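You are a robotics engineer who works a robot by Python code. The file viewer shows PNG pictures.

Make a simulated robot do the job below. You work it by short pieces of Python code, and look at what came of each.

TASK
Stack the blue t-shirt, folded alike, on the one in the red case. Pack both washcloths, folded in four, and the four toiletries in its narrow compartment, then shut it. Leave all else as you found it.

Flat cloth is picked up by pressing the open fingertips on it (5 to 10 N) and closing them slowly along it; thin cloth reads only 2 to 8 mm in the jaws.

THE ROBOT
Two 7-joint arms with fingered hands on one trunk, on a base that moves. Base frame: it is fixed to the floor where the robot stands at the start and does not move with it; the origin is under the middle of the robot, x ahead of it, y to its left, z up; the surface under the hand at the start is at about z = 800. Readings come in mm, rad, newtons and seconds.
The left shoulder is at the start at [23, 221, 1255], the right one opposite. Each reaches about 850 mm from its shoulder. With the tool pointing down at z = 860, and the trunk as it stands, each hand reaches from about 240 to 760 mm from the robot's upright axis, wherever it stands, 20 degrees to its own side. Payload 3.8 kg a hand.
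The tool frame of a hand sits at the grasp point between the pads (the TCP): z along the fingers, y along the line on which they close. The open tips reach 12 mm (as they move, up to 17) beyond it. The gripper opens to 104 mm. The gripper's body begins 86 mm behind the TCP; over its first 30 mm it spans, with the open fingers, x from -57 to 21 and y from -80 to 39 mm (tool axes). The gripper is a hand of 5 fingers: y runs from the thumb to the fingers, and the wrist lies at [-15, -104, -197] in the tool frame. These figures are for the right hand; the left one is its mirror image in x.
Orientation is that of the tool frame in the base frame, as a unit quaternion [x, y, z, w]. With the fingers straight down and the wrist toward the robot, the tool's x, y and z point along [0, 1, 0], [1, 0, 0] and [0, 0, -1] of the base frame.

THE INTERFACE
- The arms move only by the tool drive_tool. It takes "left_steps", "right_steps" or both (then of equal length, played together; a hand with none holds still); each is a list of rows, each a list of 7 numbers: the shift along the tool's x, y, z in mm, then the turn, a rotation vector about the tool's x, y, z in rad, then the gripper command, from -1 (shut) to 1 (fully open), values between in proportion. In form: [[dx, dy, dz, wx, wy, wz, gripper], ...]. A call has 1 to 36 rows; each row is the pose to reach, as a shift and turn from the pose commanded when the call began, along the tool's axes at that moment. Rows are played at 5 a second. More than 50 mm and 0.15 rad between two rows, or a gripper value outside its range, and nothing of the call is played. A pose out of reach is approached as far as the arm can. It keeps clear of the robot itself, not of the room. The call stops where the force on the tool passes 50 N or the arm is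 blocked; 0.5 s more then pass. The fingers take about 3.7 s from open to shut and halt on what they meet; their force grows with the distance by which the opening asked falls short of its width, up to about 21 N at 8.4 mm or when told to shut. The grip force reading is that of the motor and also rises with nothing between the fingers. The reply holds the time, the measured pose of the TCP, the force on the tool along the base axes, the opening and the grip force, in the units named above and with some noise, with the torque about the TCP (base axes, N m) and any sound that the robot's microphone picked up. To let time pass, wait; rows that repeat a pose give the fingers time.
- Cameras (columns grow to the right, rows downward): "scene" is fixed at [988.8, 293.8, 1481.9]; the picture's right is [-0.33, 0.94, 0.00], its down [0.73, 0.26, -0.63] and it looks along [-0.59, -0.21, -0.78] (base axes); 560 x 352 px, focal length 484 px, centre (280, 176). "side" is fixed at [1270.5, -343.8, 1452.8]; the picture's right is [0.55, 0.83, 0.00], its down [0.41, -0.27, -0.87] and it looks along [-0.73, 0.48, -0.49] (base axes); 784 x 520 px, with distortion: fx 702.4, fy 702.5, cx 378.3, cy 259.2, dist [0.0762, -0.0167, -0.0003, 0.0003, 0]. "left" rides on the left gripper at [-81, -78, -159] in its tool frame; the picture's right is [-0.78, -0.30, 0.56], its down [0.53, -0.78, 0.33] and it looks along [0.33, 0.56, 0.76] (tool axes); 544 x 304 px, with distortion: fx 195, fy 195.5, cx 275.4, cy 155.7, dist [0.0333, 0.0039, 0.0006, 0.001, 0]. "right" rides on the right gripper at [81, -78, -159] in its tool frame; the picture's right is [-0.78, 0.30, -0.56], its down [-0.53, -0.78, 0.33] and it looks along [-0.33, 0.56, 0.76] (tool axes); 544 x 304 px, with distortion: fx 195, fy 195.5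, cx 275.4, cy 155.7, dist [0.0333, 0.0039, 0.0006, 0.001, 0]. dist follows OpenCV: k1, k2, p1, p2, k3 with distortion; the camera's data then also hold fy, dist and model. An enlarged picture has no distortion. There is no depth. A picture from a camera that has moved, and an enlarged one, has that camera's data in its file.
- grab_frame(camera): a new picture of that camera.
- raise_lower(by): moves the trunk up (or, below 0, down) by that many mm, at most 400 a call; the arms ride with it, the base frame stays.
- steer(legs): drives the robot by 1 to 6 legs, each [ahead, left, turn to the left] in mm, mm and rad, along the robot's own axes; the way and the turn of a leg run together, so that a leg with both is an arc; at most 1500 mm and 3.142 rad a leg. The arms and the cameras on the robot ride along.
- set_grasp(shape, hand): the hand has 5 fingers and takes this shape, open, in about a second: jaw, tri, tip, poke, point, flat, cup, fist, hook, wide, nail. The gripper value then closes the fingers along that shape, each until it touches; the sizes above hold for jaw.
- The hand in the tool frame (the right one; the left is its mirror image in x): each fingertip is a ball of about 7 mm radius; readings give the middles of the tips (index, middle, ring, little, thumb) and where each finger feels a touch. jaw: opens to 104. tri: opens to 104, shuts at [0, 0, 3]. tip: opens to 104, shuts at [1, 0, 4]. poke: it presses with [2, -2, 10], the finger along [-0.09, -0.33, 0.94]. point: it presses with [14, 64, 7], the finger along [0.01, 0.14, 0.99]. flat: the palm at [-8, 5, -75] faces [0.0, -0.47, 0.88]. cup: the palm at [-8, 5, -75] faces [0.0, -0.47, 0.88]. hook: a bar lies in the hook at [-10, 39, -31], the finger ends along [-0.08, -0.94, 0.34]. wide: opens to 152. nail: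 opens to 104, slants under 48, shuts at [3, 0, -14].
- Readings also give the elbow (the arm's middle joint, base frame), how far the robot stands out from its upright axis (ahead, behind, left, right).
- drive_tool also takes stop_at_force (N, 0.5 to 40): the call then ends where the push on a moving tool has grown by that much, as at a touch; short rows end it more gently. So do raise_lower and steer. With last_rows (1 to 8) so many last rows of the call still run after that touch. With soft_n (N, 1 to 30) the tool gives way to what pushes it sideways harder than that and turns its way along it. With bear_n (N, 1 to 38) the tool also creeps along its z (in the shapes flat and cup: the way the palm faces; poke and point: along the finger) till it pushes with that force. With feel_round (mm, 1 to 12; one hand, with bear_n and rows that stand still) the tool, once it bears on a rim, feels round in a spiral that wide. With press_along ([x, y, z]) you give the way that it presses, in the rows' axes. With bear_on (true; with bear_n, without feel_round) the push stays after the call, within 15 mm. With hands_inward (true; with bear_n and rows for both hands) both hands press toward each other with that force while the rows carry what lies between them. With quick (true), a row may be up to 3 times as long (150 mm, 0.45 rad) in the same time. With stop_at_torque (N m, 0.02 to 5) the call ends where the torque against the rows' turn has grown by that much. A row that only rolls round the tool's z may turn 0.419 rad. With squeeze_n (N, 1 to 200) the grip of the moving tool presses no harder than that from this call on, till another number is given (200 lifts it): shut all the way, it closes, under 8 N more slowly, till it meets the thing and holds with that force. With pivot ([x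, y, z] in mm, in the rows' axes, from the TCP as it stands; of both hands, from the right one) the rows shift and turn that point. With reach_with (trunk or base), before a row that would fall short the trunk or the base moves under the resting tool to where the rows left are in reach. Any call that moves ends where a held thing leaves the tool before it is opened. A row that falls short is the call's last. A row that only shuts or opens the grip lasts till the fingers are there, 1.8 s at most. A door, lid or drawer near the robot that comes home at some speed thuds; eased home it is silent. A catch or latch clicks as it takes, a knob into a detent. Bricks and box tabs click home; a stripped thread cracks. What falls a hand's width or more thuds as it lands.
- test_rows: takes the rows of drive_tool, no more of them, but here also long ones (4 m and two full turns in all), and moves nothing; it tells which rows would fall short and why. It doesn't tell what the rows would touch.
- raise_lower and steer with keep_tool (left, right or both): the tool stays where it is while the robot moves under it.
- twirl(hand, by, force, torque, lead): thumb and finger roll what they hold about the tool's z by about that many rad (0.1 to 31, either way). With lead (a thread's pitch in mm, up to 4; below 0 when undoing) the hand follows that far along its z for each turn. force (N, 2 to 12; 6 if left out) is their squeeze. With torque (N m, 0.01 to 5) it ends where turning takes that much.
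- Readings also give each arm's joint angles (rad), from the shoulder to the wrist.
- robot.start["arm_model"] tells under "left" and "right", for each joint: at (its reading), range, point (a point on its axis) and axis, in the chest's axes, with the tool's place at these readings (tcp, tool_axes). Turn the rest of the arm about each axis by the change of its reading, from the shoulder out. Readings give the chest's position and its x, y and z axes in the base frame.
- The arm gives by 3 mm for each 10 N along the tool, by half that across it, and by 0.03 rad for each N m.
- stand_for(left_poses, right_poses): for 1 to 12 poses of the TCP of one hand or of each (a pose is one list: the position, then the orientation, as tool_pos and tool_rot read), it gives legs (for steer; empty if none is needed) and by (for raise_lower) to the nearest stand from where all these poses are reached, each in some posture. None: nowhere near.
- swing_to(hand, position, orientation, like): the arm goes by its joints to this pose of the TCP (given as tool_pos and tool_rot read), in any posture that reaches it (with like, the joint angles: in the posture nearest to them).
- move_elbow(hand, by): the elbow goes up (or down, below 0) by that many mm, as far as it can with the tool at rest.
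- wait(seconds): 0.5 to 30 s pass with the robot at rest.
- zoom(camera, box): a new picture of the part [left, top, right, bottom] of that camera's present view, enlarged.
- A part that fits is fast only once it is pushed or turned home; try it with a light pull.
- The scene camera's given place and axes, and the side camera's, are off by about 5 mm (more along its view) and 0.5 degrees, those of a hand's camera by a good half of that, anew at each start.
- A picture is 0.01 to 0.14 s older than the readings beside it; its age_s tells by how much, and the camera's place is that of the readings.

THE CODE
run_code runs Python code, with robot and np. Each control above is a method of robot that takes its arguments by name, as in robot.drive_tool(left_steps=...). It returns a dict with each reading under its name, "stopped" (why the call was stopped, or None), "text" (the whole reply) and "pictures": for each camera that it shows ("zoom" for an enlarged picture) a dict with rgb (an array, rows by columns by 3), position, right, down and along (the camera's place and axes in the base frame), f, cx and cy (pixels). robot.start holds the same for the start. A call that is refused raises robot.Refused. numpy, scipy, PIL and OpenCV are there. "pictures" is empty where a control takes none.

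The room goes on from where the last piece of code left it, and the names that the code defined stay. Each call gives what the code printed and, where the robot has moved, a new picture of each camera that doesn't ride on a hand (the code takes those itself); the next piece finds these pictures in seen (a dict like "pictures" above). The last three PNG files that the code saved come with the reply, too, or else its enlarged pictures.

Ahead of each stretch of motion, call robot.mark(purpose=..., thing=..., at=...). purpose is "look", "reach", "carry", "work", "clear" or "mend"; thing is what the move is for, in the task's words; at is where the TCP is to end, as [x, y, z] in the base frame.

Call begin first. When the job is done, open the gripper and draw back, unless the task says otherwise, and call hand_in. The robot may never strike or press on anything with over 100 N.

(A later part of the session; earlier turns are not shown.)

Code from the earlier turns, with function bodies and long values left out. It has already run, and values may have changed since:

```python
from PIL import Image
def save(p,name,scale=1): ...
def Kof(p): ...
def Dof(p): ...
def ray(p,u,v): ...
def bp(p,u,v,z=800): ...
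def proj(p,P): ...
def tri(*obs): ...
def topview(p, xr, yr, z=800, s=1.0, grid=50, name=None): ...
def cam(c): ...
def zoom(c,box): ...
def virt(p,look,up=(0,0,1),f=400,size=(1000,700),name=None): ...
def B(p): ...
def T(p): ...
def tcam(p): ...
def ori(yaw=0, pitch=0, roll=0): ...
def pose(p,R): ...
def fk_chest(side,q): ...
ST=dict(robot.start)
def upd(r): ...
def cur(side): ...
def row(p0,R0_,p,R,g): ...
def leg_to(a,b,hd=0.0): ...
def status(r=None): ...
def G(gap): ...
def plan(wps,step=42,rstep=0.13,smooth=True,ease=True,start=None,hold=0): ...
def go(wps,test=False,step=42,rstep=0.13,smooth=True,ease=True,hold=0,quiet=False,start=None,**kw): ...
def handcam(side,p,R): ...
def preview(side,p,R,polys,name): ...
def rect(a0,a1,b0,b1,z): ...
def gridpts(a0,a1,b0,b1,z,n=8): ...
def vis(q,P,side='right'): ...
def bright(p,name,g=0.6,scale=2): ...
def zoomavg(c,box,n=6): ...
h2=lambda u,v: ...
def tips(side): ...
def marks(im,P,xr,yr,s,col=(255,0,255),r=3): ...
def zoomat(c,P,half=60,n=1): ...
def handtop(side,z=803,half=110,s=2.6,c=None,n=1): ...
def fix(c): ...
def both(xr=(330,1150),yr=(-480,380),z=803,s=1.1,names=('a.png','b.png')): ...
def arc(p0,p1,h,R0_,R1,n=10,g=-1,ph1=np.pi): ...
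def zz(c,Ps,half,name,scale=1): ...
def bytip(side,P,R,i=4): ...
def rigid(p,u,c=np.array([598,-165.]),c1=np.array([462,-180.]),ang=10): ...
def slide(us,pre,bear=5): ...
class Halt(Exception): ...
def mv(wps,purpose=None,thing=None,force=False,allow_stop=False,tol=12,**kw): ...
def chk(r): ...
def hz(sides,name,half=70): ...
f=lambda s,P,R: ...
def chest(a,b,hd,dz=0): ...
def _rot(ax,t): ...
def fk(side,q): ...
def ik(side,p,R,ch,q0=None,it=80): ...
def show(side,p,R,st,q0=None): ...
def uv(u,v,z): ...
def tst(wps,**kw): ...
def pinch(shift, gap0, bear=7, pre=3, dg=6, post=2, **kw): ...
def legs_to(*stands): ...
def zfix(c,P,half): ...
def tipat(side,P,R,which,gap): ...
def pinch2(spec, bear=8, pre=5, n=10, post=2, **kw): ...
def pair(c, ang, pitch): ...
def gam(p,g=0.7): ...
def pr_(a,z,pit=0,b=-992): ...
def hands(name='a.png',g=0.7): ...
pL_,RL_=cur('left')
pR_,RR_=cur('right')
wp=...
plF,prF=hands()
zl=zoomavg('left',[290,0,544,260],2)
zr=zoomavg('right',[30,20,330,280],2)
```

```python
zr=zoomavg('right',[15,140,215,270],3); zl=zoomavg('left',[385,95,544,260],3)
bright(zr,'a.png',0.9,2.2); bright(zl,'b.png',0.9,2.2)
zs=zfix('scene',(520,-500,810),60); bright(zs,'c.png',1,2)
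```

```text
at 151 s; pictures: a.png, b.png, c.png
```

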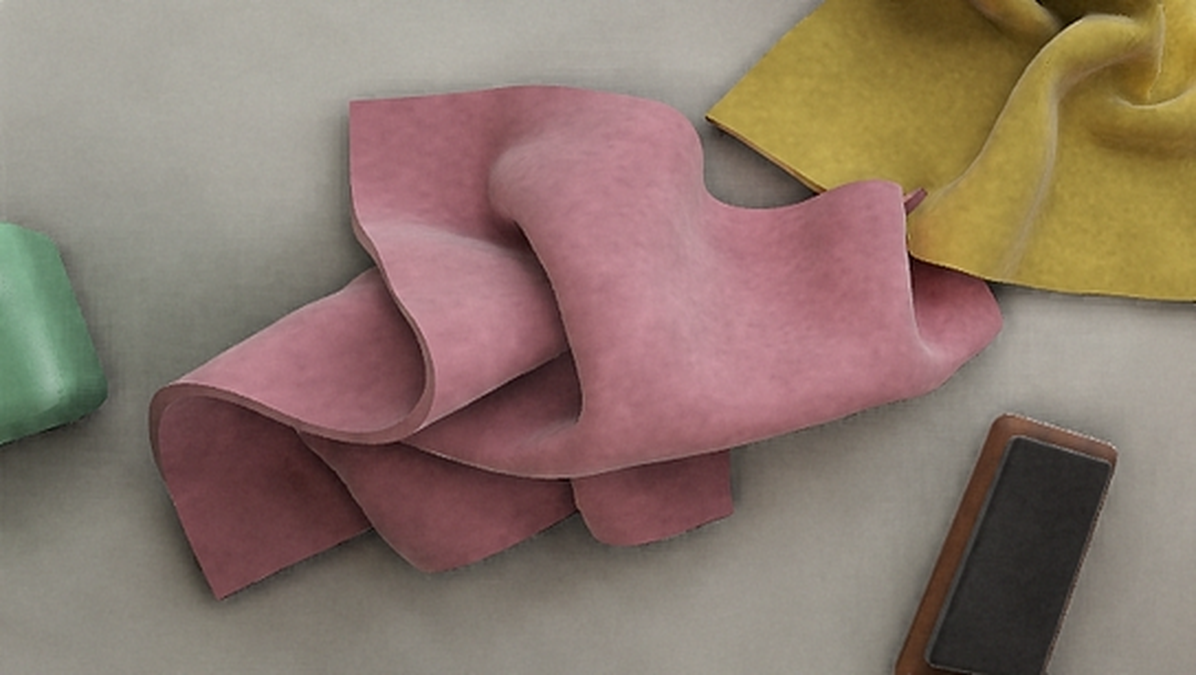

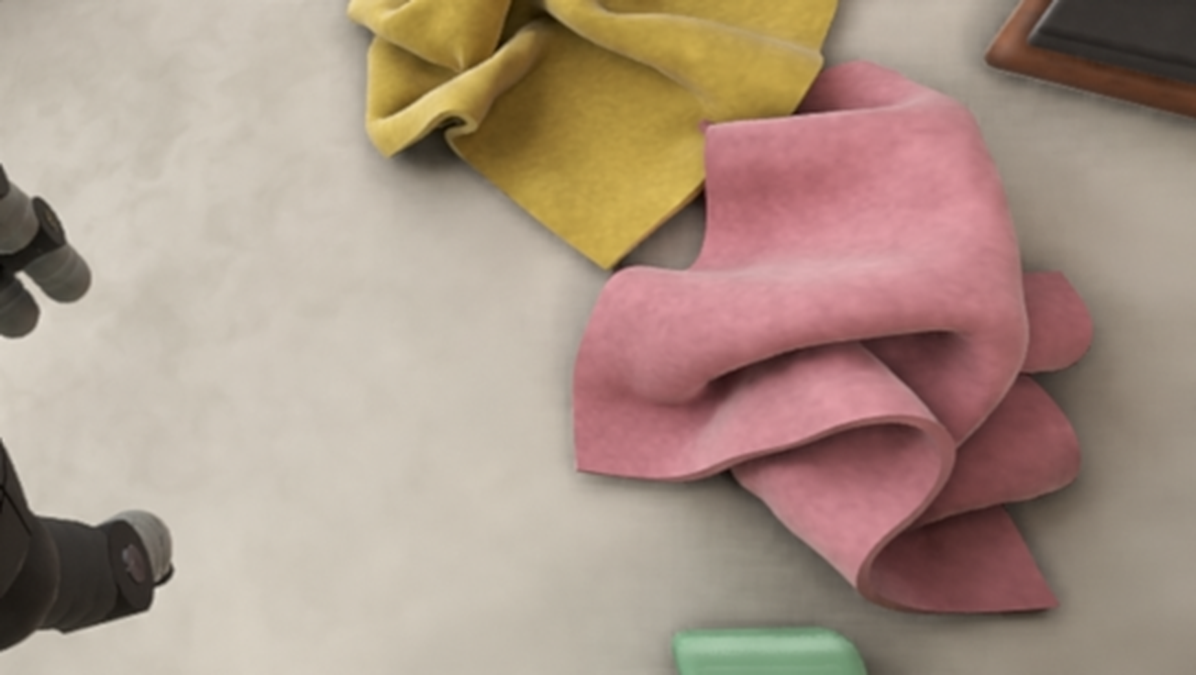

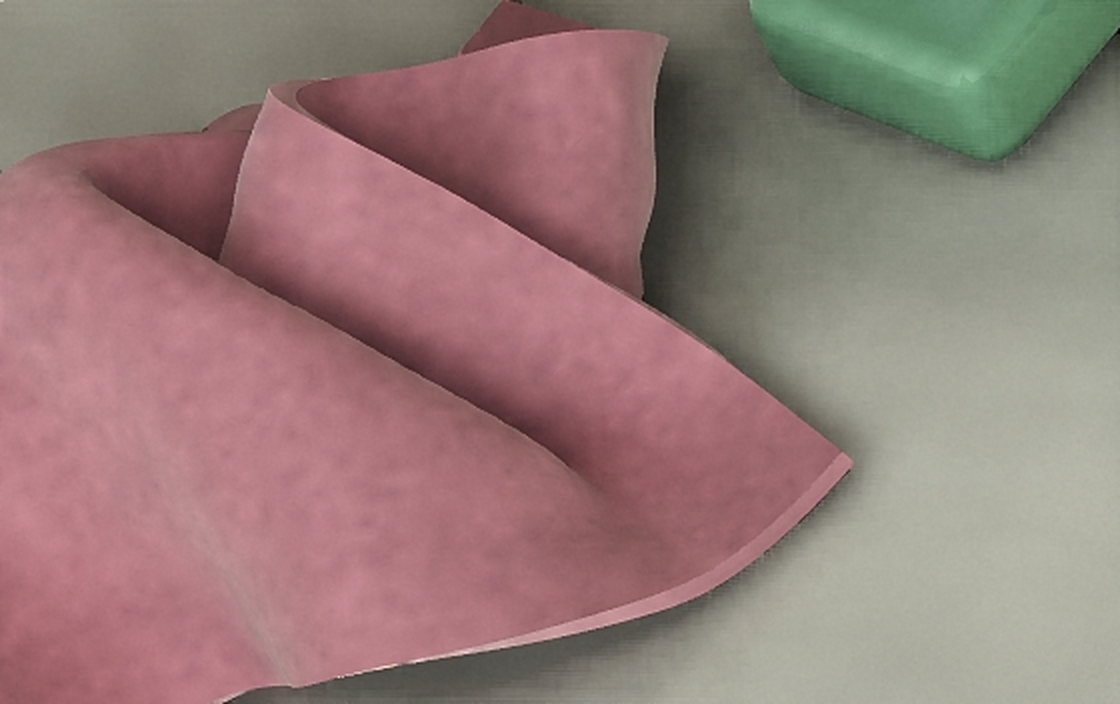

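```python
A=[bp(zr,350/2.2,101/2.2,804),bp(zl,578/2.2,471/2.2,804),bp(zs,852/2,460/2,804)]
Bc=[bp(zr,220/2.2,600/2.2,804),bp(zl,1057/2.2,606/2.2,804),bp(zs,505/2,0,804)]
print(A,Bc,tri((zr,350/2.2,101/2.2),(zl,578/2.2,471/2.2),(zs,852/2,460/2)),tri((zr,220/2.2,600/2.2),(zl,1057/2.2,606/2.2),(zs,505/2,0)))
print('loop tops',tri((zr,420/2.2,415/2.2),(zl,945/2.2,440/2.2),(zs,270/2,90/2)),tri((zr,155/2.2,400/2.2),(zl,858/2.2,580/2.2),(zs,665/2,37/2)))
A=np.mean(A,0)
def corner_pose(side,C,yaw_in,gap,z,inside=7,outer='thumb'):
    # pose that puts the outer digit `inside` mm within the corner C, closing along the direction yaw_in (pointing into the cloth)
    d=np.array([np.cos(np.radians(yaw_in)),np.sin(np.radians(yaw_in)),0]); p=np.array(C,float)+d*(inside+gap/2+7.5); p[2]=z
    return (p,ori(yaw_in if outer=='thumb' else yaw_in+180),G(gap))
w=corner_pose('left',A,-80,36,862); print(w[0])
r=mv({'left':[((570,-410,950),ori(-55,0),G(40)),w]},'reach','pink washcloth',step=40)
Image.fromarray(handtop('left',z=804,half=100,s=3.5)).save('a.png')
```

```text
[array([ 539.9, -416.3,  804. ]), array([ 543.6, -422.8,  804. ]), array([ 546.9, -420.5,  804. ])] [array([ 424.7, -501.3,  804. ]), array([ 427.7, -504.8,  804. ]), array([ 431.3, -503.6,  804. ])] (array([ 543. , -420.2,  803.1]), [5.1, 2.7, 3.0]) (array([ 427. , -503.8,  802.5]), [3.7, 1.4, 2.6])
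loop tops (array([ 487.6, -512.3,  854.3]), [4.6, 1.7, 5.1]) (array([ 461.7, -460.9,  828.3]), [5.3, 4.7, 2.2])
[ 549.1 -451.8  862. ]
t 153.7 stopped: None | stand [ 113.4 -476. ] hd 0.003 chest [  97.1 -478.5 1247.2] pitch 0.052 out [560.0, 370.0, 440.0, 520.0]
  left [ 548.6 -451.1  861.9] z [   0.   -0. -100.] y [ 17. -98.   0.] F [-2.7 -0.8  1. ] gap 36.3 grip 0.1 elbow [ 307.3 -116.9 1050.9]
  right [ 594.6 -637.4 1079.6] z [  -6.   -1. -100.] y [98. 17. -6.] F [ 0.2 -0.3 -0.4] gap 53.0 grip 0.0 elbow [ 321.2 -920.1 1180.9]
  >> ["left joints allow a turn about the tool's z of: [2.618, -2.443]", 'stops so far: 1, the hardest at 54 N']
at 154 s; pictures: scene, side, a.png
```

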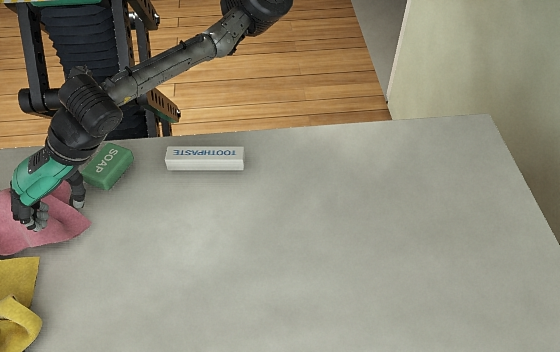

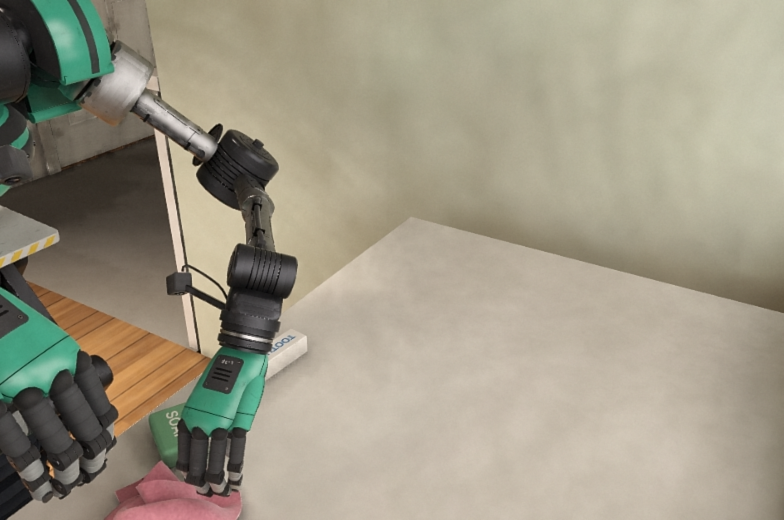

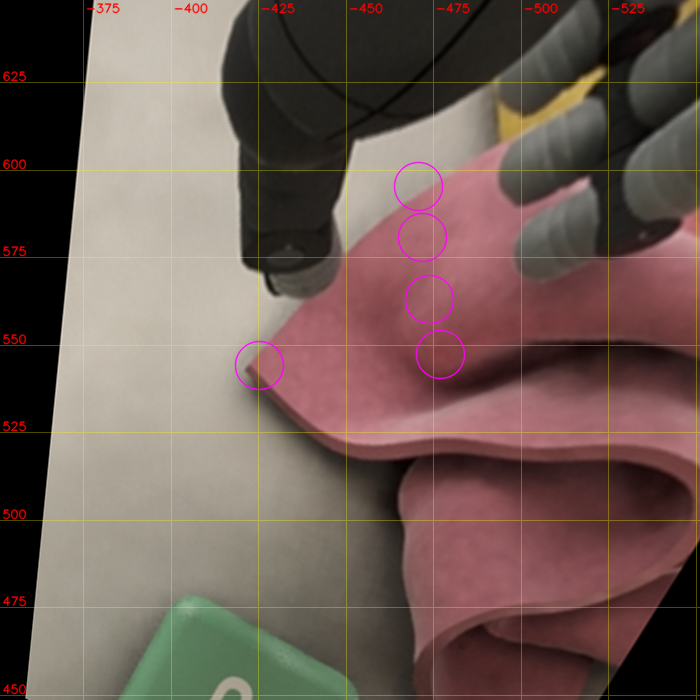

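```python
r=mv({'left':[((547,-449,835),ori(-82),G(30)),((547,-449,816),ori(-82),G(30))]},'reach','pink washcloth',step=14)
robot.mark(purpose='work',thing='pink washcloth',at=list(B((546,-443,811))))
r=pinch2({'left':(30,-7,0)},bear=7,pre=4,n=5)
print(ST['left_fingertips']); hz(['left'],'a.png',half=90); zz('scene',[(540,-440,810)],50,'b.png',1.6)
```

```text
t 155.2 stopped: None | stand [ 113.4 -476. ] hd 0.003 chest [  97.3 -478.6 1247.2] pitch 0.052 out [560.0, 370.0, 430.0, 520.0]
  left [ 547.2 -449.5  816.4] z [   0.    0. -100.] y [ 14. -99.   0.] F [-2.1 -0.6  1.4] gap 30.8 grip 0.2 elbow [ 301.7 -126.6 1040.9]
  right [ 594.6 -637.5 1079.5] z [  -6.   -1. -100.] y [98. 17. -6.] F [ 0.4 -0.4 -0.1] gap 53.0 grip 0.1 elbow [ 321.2 -920.1 1180.9]
  >> ["left joints allow a turn about the tool's z of: [2.443, -2.618]", 'stops so far: 1, the hardest at 54 N']
t 157.9 stopped: None | stand [ 113.4 -476. ] hd 0.003 chest [  96.5 -478.7 1247.2] pitch 0.051 out [560.0, 370.0, 440.0, 520.0]
  left [ 545.8 -442.9  812.2] z [   0.   -0. -100.] y [ 14. -99.   0.] F [-2.7 -1.1  8.1] gap 9.5 grip 20.9 elbow [ 298.1 -122.6 1040. ]
  right [ 594.1 -637.6 1079.7] z [  -6.   -1. -100.] y [98. 17. -6.] F [ 0.5 -0.4 -0.2] gap 53.0 grip 0.0 elbow [ 321.2 -920.1 1180.9]
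  >> ['left_mean force: [-1.45, -2.77, 7.95]', 'right_mean force: [0.4, -0.52, -0.05]']
[[-5.5, 13.2, 3.5], [10.7, 11.7, 3.0], [27.7, 8.2, 1.3], [42.5, 11.0, -11.7], [-1.9, -3.4, 0.0]]
at 158 s; pictures: scene, side, a.png, b.png
```

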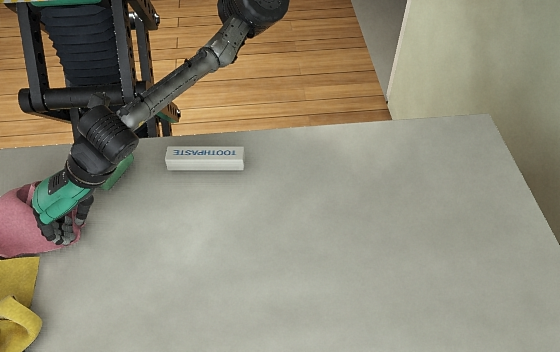

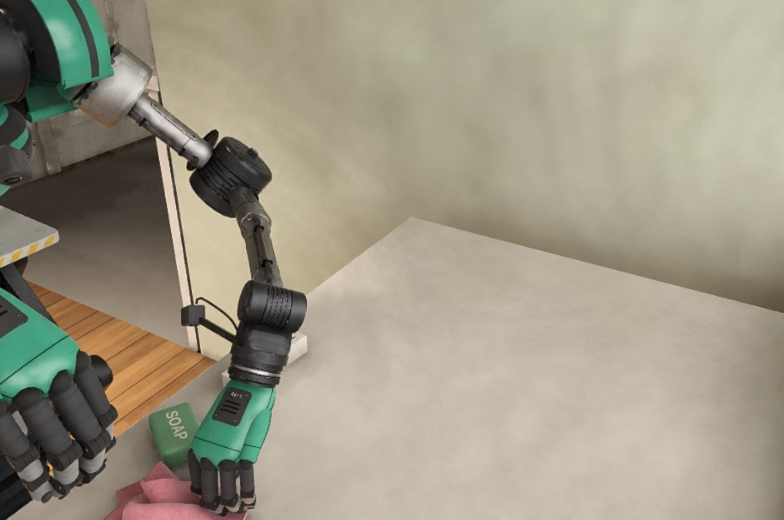

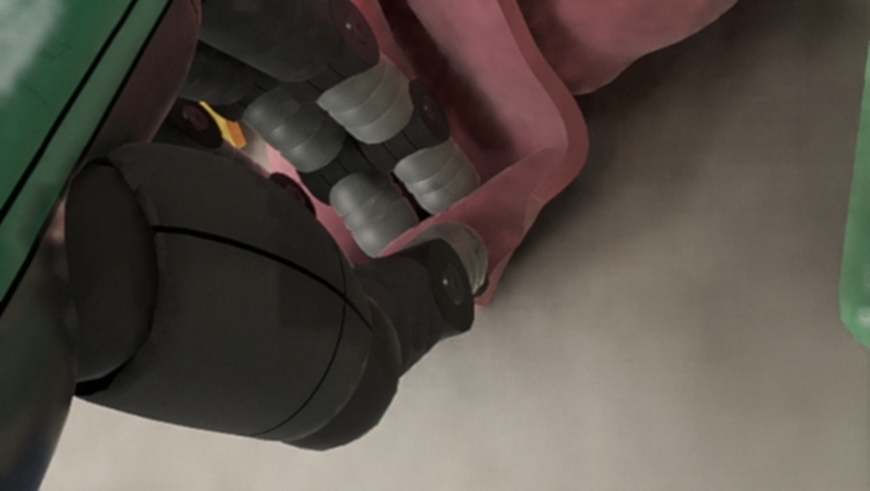

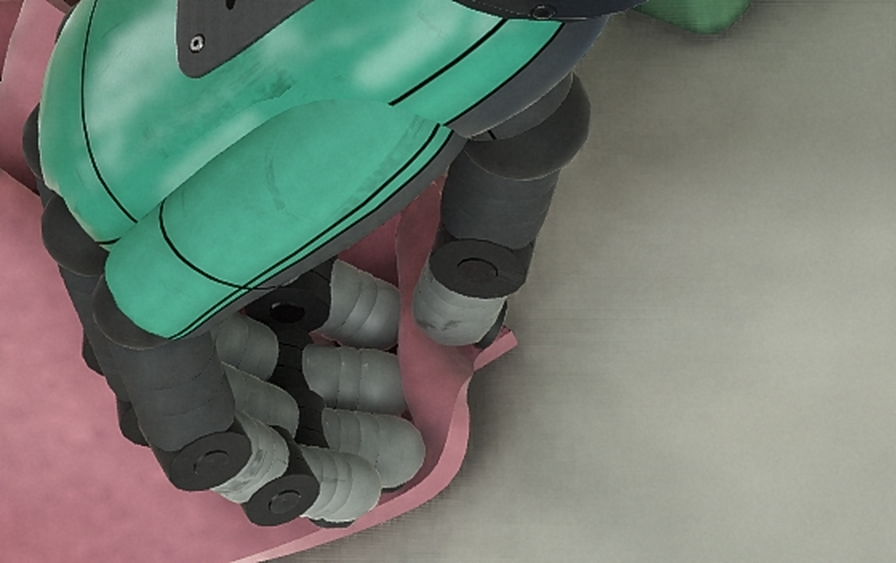

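```python
wp={'left':[((545,-432,870),ori(-76),-1),((545,-400,950),ori(-65),-1)],'right':[((510,-600,990),ori(12,-2),G(40)),((432,-525,895),ori(15),G(34))]}
r=mv(wp,'work','pink washcloth',step=26)
plG,prG=hands(g=0.9)
Image.fromarray(handtop('right',z=804,half=110,s=3.2,c=(470,-490))).save('b.png')
```

```text
t 160.8 stopped: None | stand [ 113.4 -476. ] hd 0.003 chest [  97.2 -478.5 1246.9] pitch 0.052 out [500.0, 370.0, 490.0, 470.0]
  left [ 545.9 -399.3  946.3] z [  -1.    0. -100.] y [ 42. -91.  -0.] F [-2.1 -0.5  0.8] gap 5.9 grip 21.1 elbow [ 289.8  -69.3 1079.1]
  right [ 431.8 -524.5  894.9] z [  -0.   -0. -100.] y [97. 25. -0.] F [-0.1 -0.2  0. ] gap 35.0 grip 0.1 elbow [ 287.1 -891.1 1080.1]
  >> ["left joints allow a turn about the tool's z of: [2.967, -1.745]", "right joints allow a turn about the tool's z of: [0.698, -4.363]", 'stops so far: 1, the hardest at 54 N']
at 161 s; pictures: scene, side, a.png, b.png
```

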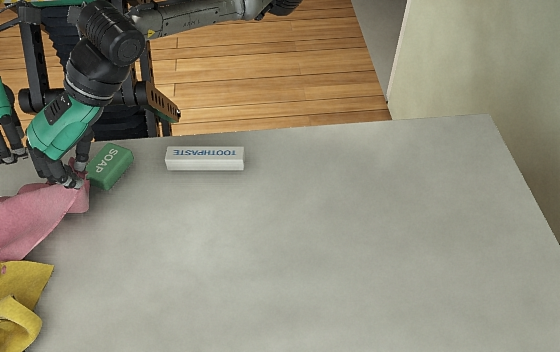

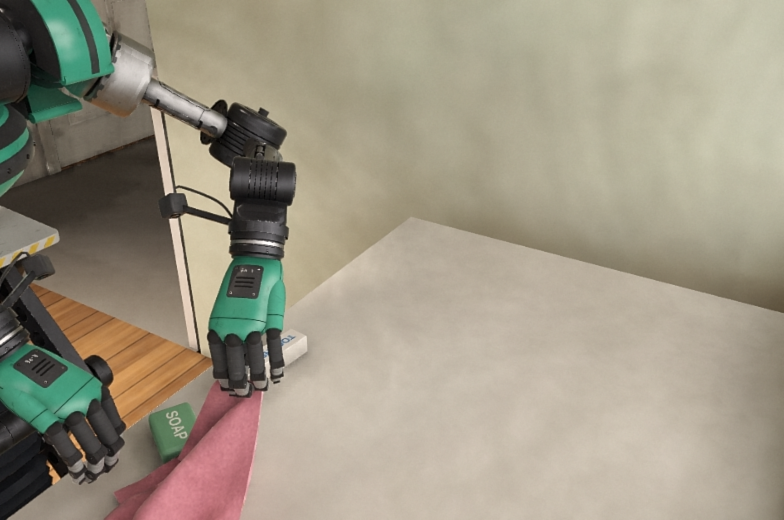

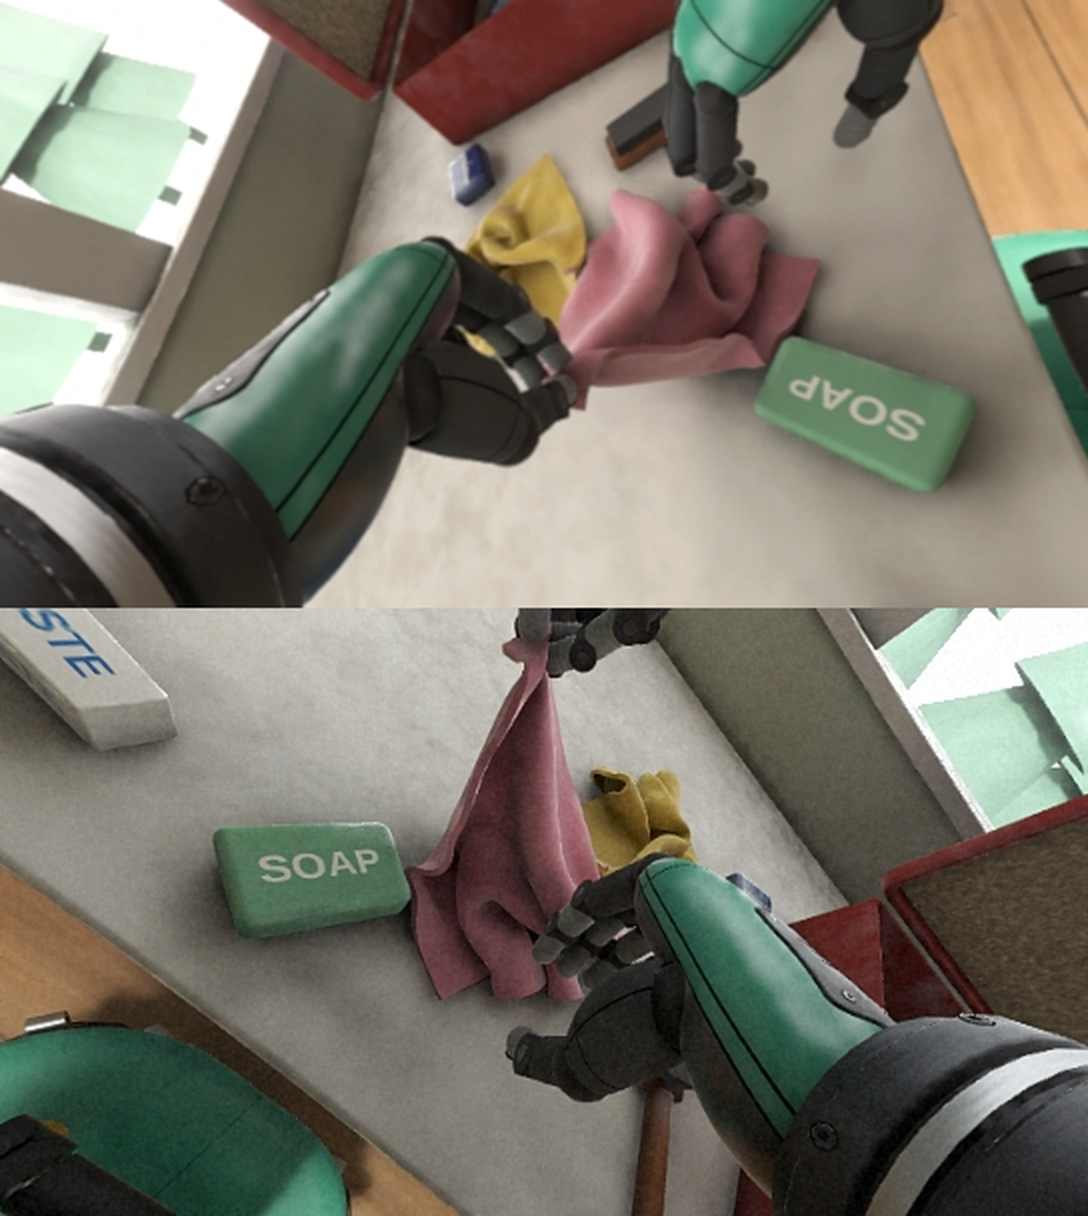

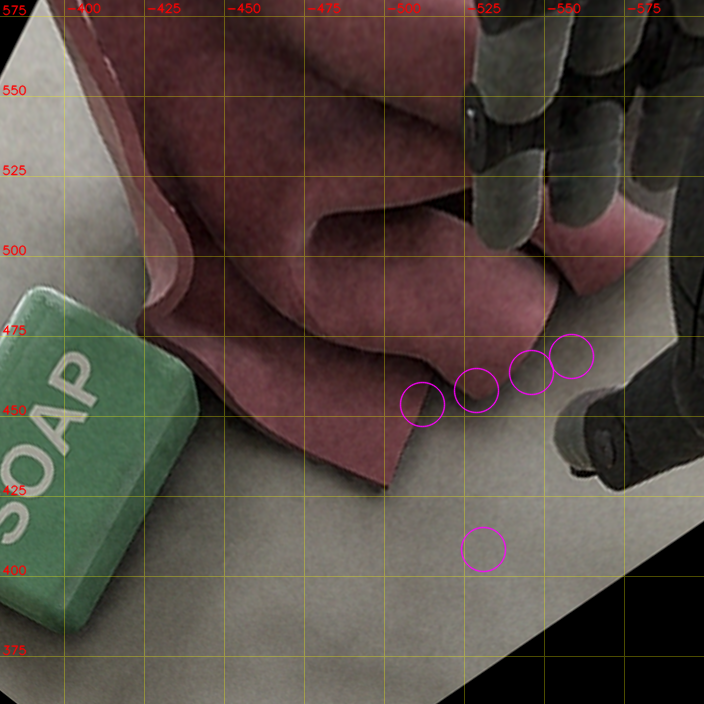

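```python
Rr=ori(50,0,-9)
r=mv({'right':[((443,-484,852),Rr,G(28)),((446,-480,823),Rr,G(28))]},'reach','pink washcloth',step=16,rstep=0.12)
print(tips('right'))
Image.fromarray(handtop('right',z=804,half=70,s=5,c=(455,-480))).save('b.png')
```

```text
t 163.3 stopped: None | stand [ 113.4 -476. ] hd 0.003 chest [  97.1 -478.6 1247.5] pitch 0.052 out [500.0, 370.0, 490.0, 450.0]
  left [ 546.  -399.4  946.6] z [  -1.    0. -100.] y [ 42. -91.  -1.] F [-2.  -1.   1.2] gap 5.9 grip 21.6 elbow [ 289.4  -70.1 1079.9]
  right [ 446.9 -480.5  823.1] z [ 12.  -9. -99.] y [64. 77.  0.] F [ 0.2 -0.6  0.4] gap 29.8 grip 0.1 elbow [ 307.7 -870.  1078. ]
  >> ["right joints allow a turn about the tool's z of: [1.92, -1.92]", 'stops so far: 1, the hardest at 54 N']
[[ 456.8 -460.8  818.4]
 [ 469.  -471.5  821. ]
 [ 482.  -480.9  827.4]
 [ 493.2 -487.5  840.4]
 [ 432.5 -499.   819.8]]
at 163 s; pictures: scene, side, b.png
```

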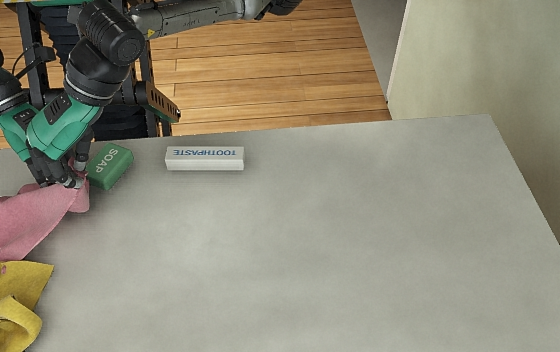

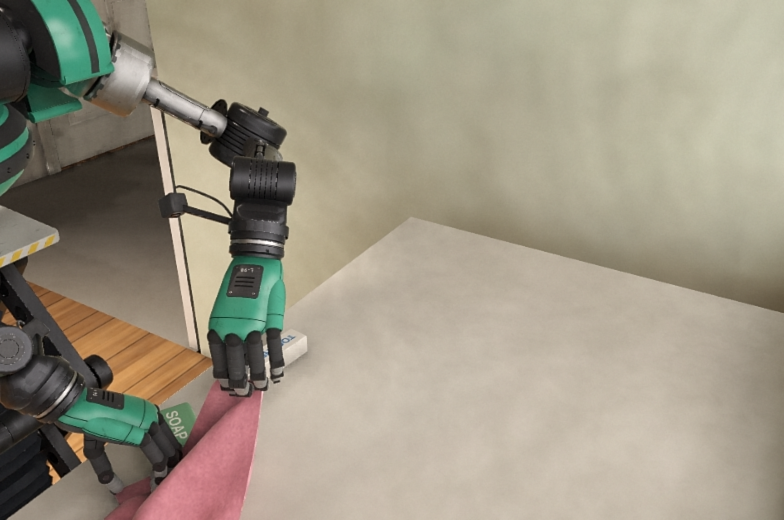

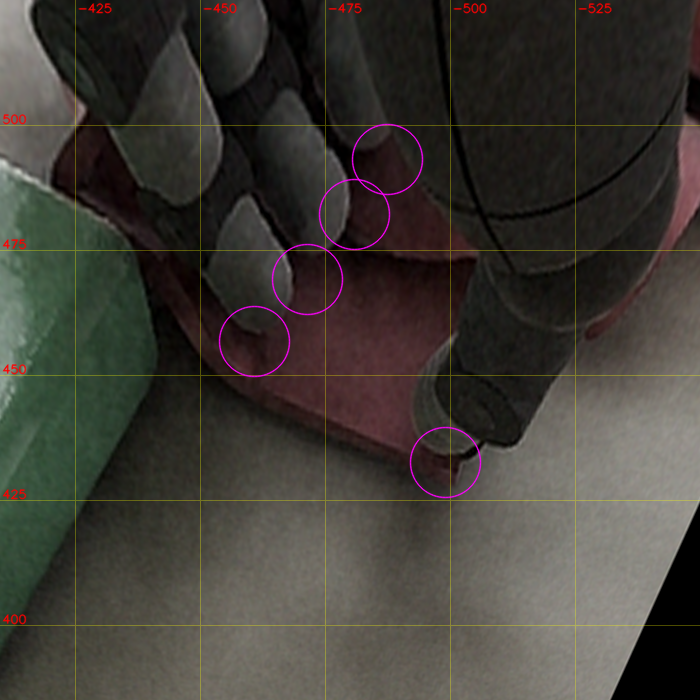

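```python
robot.mark(purpose='work',thing='pink washcloth',at=list(B((443,-485,816))))
r=pinch2({'right':(29,-6,0)},bear=7,pre=5,n=5)
print(ST['right_fingertips']); hz(['right'],'a.png',half=90)
```

```text
t 166.3 stopped: None | stand [ 113.4 -476. ] hd 0.003 chest [  96.6 -478.5 1247.2] pitch 0.051 out [500.0, 370.0, 490.0, 450.0]
  left [ 545.6 -399.4  946.8] z [  -1.    0. -100.] y [ 42. -91.  -0.] F [-1.8 -0.6  0.6] gap 5.9 grip 20.9 elbow [ 289.4  -70.1 1079.9]
  right [ 443.7 -483.7  818.2] z [ 12.  -9. -99.] y [64. 77.  1.] F [0.8 1.  7.4] gap 10.4 grip 21.2 elbow [ 302.6 -874.  1076.8]
  >> ['left_mean force: [-1.38, -1.6, 0.77]', 'right_mean force: [0.78, 0.7, 7.37]']
[[4.7, 13.3, 2.8], [-11.4, 11.5, 3.4], [-28.9, 9.1, 0.3], [-41.8, 10.9, -12.1], [2.4, -2.2, -1.0]]
at 166 s; pictures: scene, side, a.png
```

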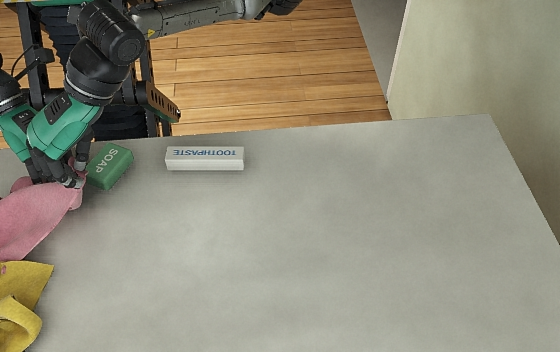

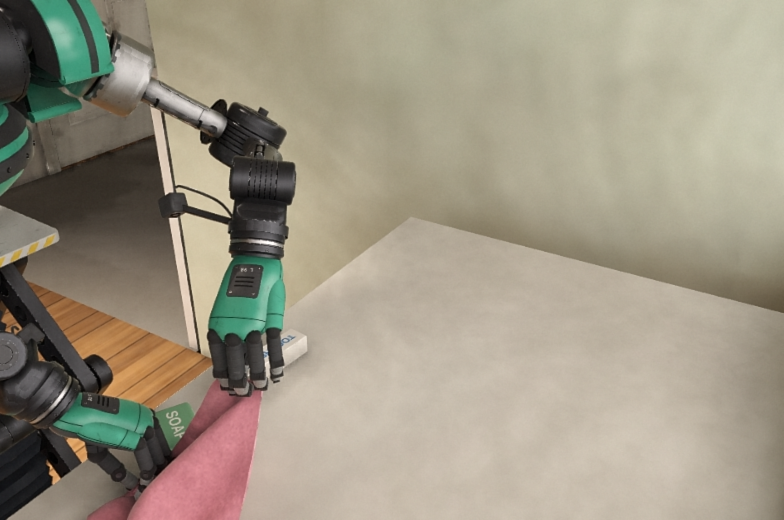

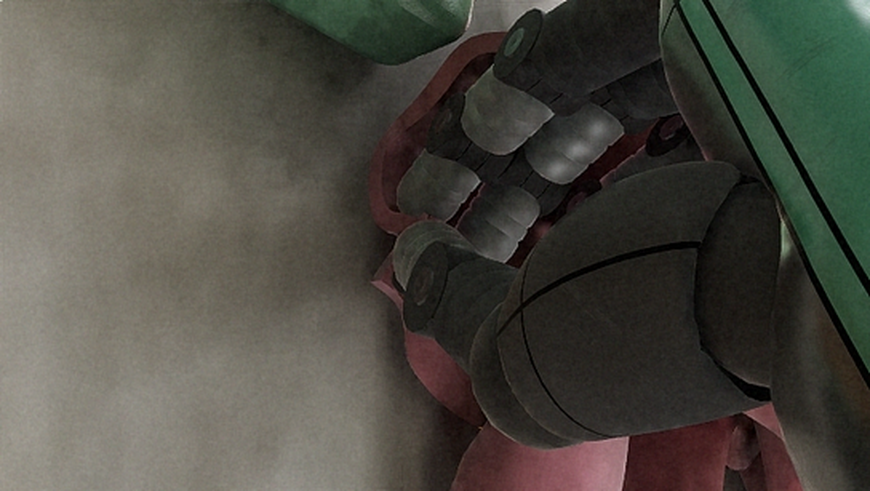

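```python
wp={'left':[((550,-395,1000),ori(-58),-1),((556,-385,1075),ori(-50),-1),((560,-378,1135),ori(-45),-1)],
    'right':[((462,-510,905),ori(49,0,-6),-1),((520,-560,1040),ori(46,0,-2),-1),((560,-580,1140),ori(45),-1)]}
r=mv(wp,'carry','pink washcloth',step=28)
plG,prG=hands(g=0.9)
```

```text
t 169.6 stopped: None | stand [ 113.4 -476. ] hd 0.003 chest [  97.4 -478.5 1246.4] pitch 0.052 out [510.0, 370.0, 480.0, 520.0]
  left [ 560.6 -378.  1135.2] z [   0.   -0. -100.] y [ 71. -71.   0.] F [-1.4 -0.9  0.1] gap 5.7 grip 21.4 elbow [ 341.3  -74.4 1141.1]
  right [ 560.8 -579.3 1136.1] z [   0.   -1. -100.] y [71. 71. -0.] F [-0.  -0.5  0.2] gap 7.2 grip 21.2 elbow [ 328.2 -921.2 1221.8]
  >> ["left joints allow a turn about the tool's z of: [2.967, -3.142]", "right joints allow a turn about the tool's z of: [3.142, -2.967]", 'stops so far: 1, the hardest at 54 N']
at 170 s; pictures: scene, side, a.png
```

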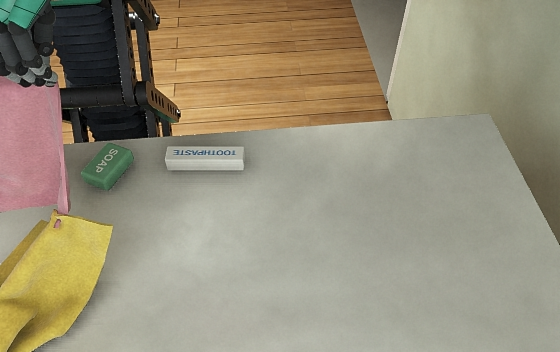

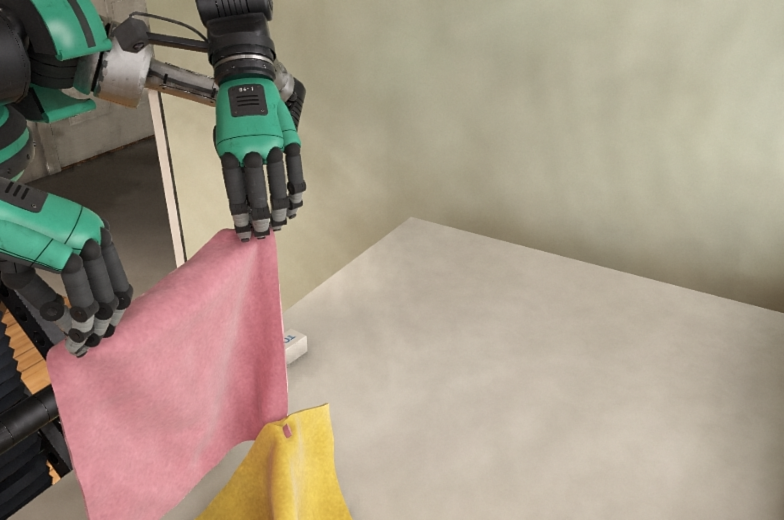

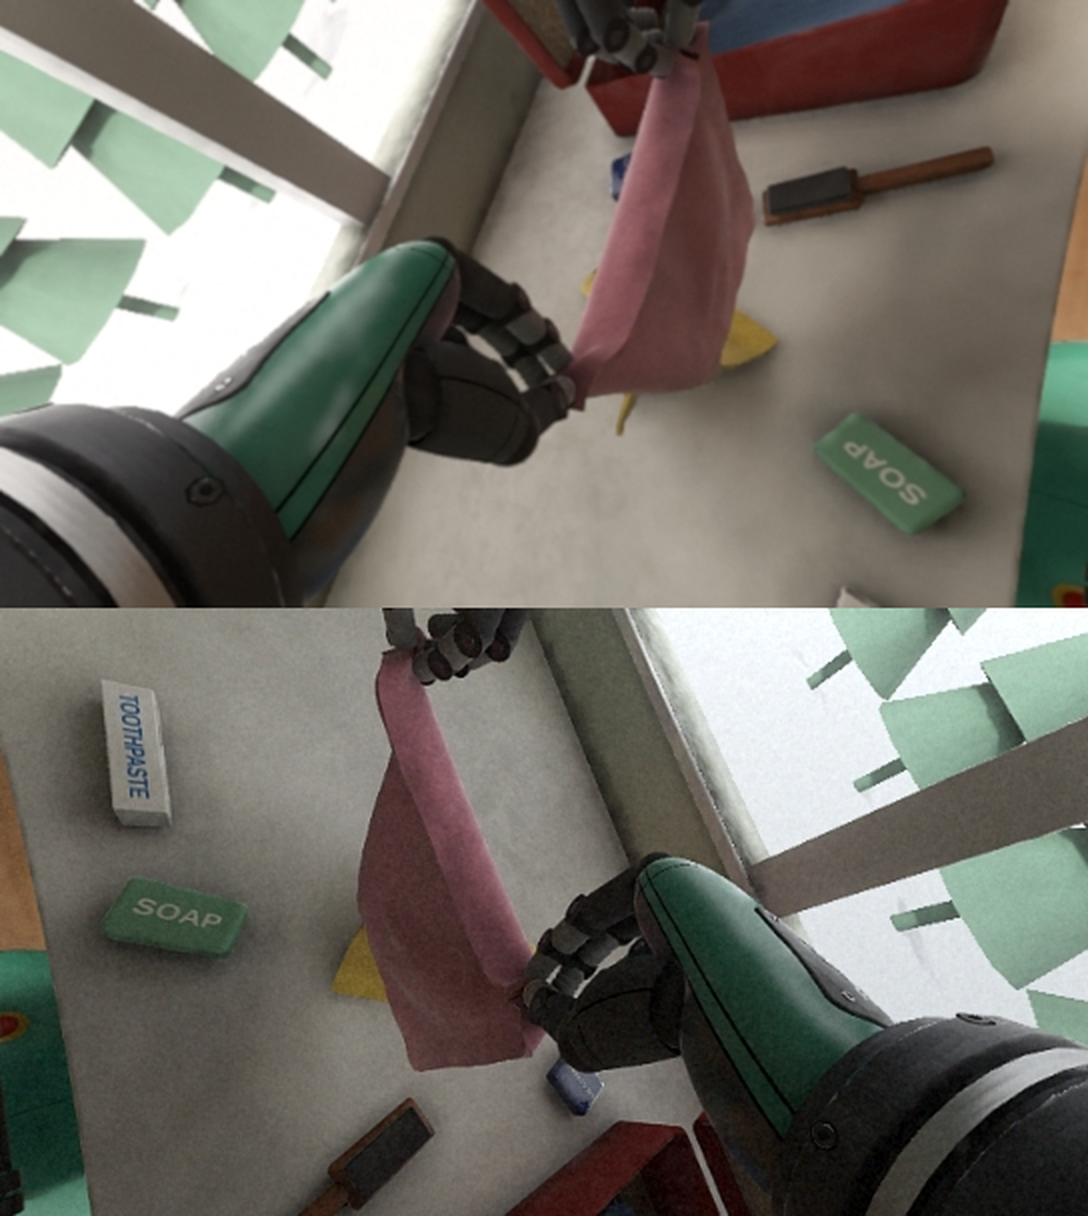

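```python
za=zoomavg('side',[240,385,350,458],1); zb=zoomavg('scene',[15,185,110,245],1)
save(za,'a.png',1.4); save(zb,'b.png',1.8)
s_=fix('side'); c_=fix('scene')
print('snag',tri((s_,286,430),(c_,57,224)),'yellow corner',tri((s_,329,404),(c_,113,226)))
print(ST['left_wrist_force'],ST['right_wrist_force'])
```

```text
snag (array([ 627.8, -419.9,  925.6]), [1.5, 1.5]) yellow corner (array([ 630.8, -347.7,  911.2]), [0.3, 0.3])
[-0.9, -1.4, 0.1] [0.2, -0.5, 0.2]
at 171 s; pictures: a.png, b.png
```

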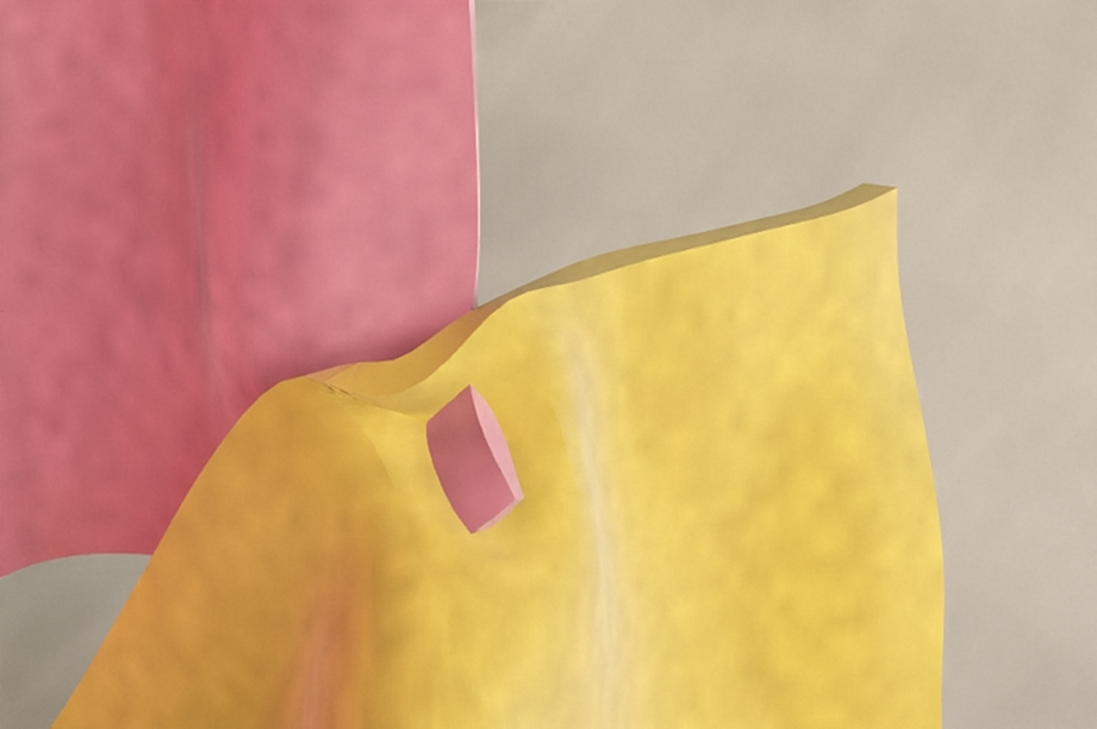

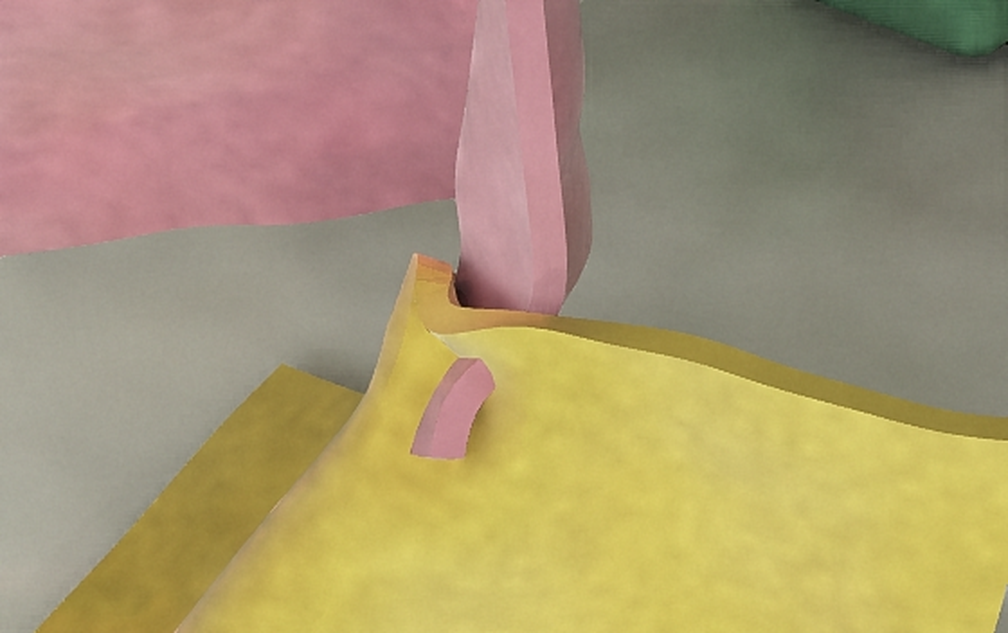

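```python
robot.mark(purpose='carry',thing='pink washcloth',at=list(B((735,-130,850))))
r=chk(robot.steer(legs=legs_to((135,-270,-8)),keep_tool='both'))
wp={'left':[((650,-365,1125),ori(-65),-1),((725,-335,1075),ori(-85),-1),((735,-232,962),ori(-90),-1),((735,-130,852),ori(-90),-1)],
    'right':[((515,-516,1128),ori(10),-1),((528,-380,1078),ori(-18),-1),((532,-234,965),ori(-25),-1),((532,-130,856),ori(-25),-1)]}
r=mv(wp,'carry','pink washcloth',step=24)
sc1,sd1=both(xr=(330,950),yr=(-650,100),z=805,s=1.4)
```

```text
t 175.6 stopped: None | stand [ 135.7 -273.9] hd -0.143 chest [ 119.4 -271.5 1246.6] pitch 0.052 out [530.0, 360.0, 360.0, 560.0]
  left [ 560.5 -379.4 1134.1] z [   0.   -0. -100.] y [ 70. -71.   0.] F [-1.3 -0.6  0.3] gap 5.7 grip 20.3 elbow [ 465.8  -21.9 1149. ]
  right [ 560.  -580.7 1136.3] z [  -0.   -1. -100.] y [71. 70. -1.] F [-0.1 -0.4 -0.1] gap 7.2 grip 20.7 elbow [ 208.6 -777.5 1224.1]
t 181.3 stopped: None | stand [ 135.7 -273.9] hd -0.143 chest [ 119.4 -271.9 1247.4] pitch 0.052 out [640.0, 360.0, 410.0, 330.0]
  left [ 734.6 -130.4  851.9] z [   0.    0. -100.] y [  -0. -100.   -0.] F [-2.5 -0.3  1.2] gap 5.3 grip 21.2 elbow [ 428.6   28.4 1098. ]
  right [ 532.1 -130.5  857.3] z [   0.   -0. -100.] y [ 91. -42.   0.] F [ 0.2 -0.3 -0.2] gap 4.6 grip 20.9 elbow [ 365.2 -420.3 1091. ]
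  >> ["left joints allow a turn about the tool's z of: [0.175, -2.269]", "right joints allow a turn about the tool's z of: [0.175, -2.793]", 'stops so far: 1, the hardest at 54 N']
at 181 s; pictures: scene, side, a.png, b.png
```

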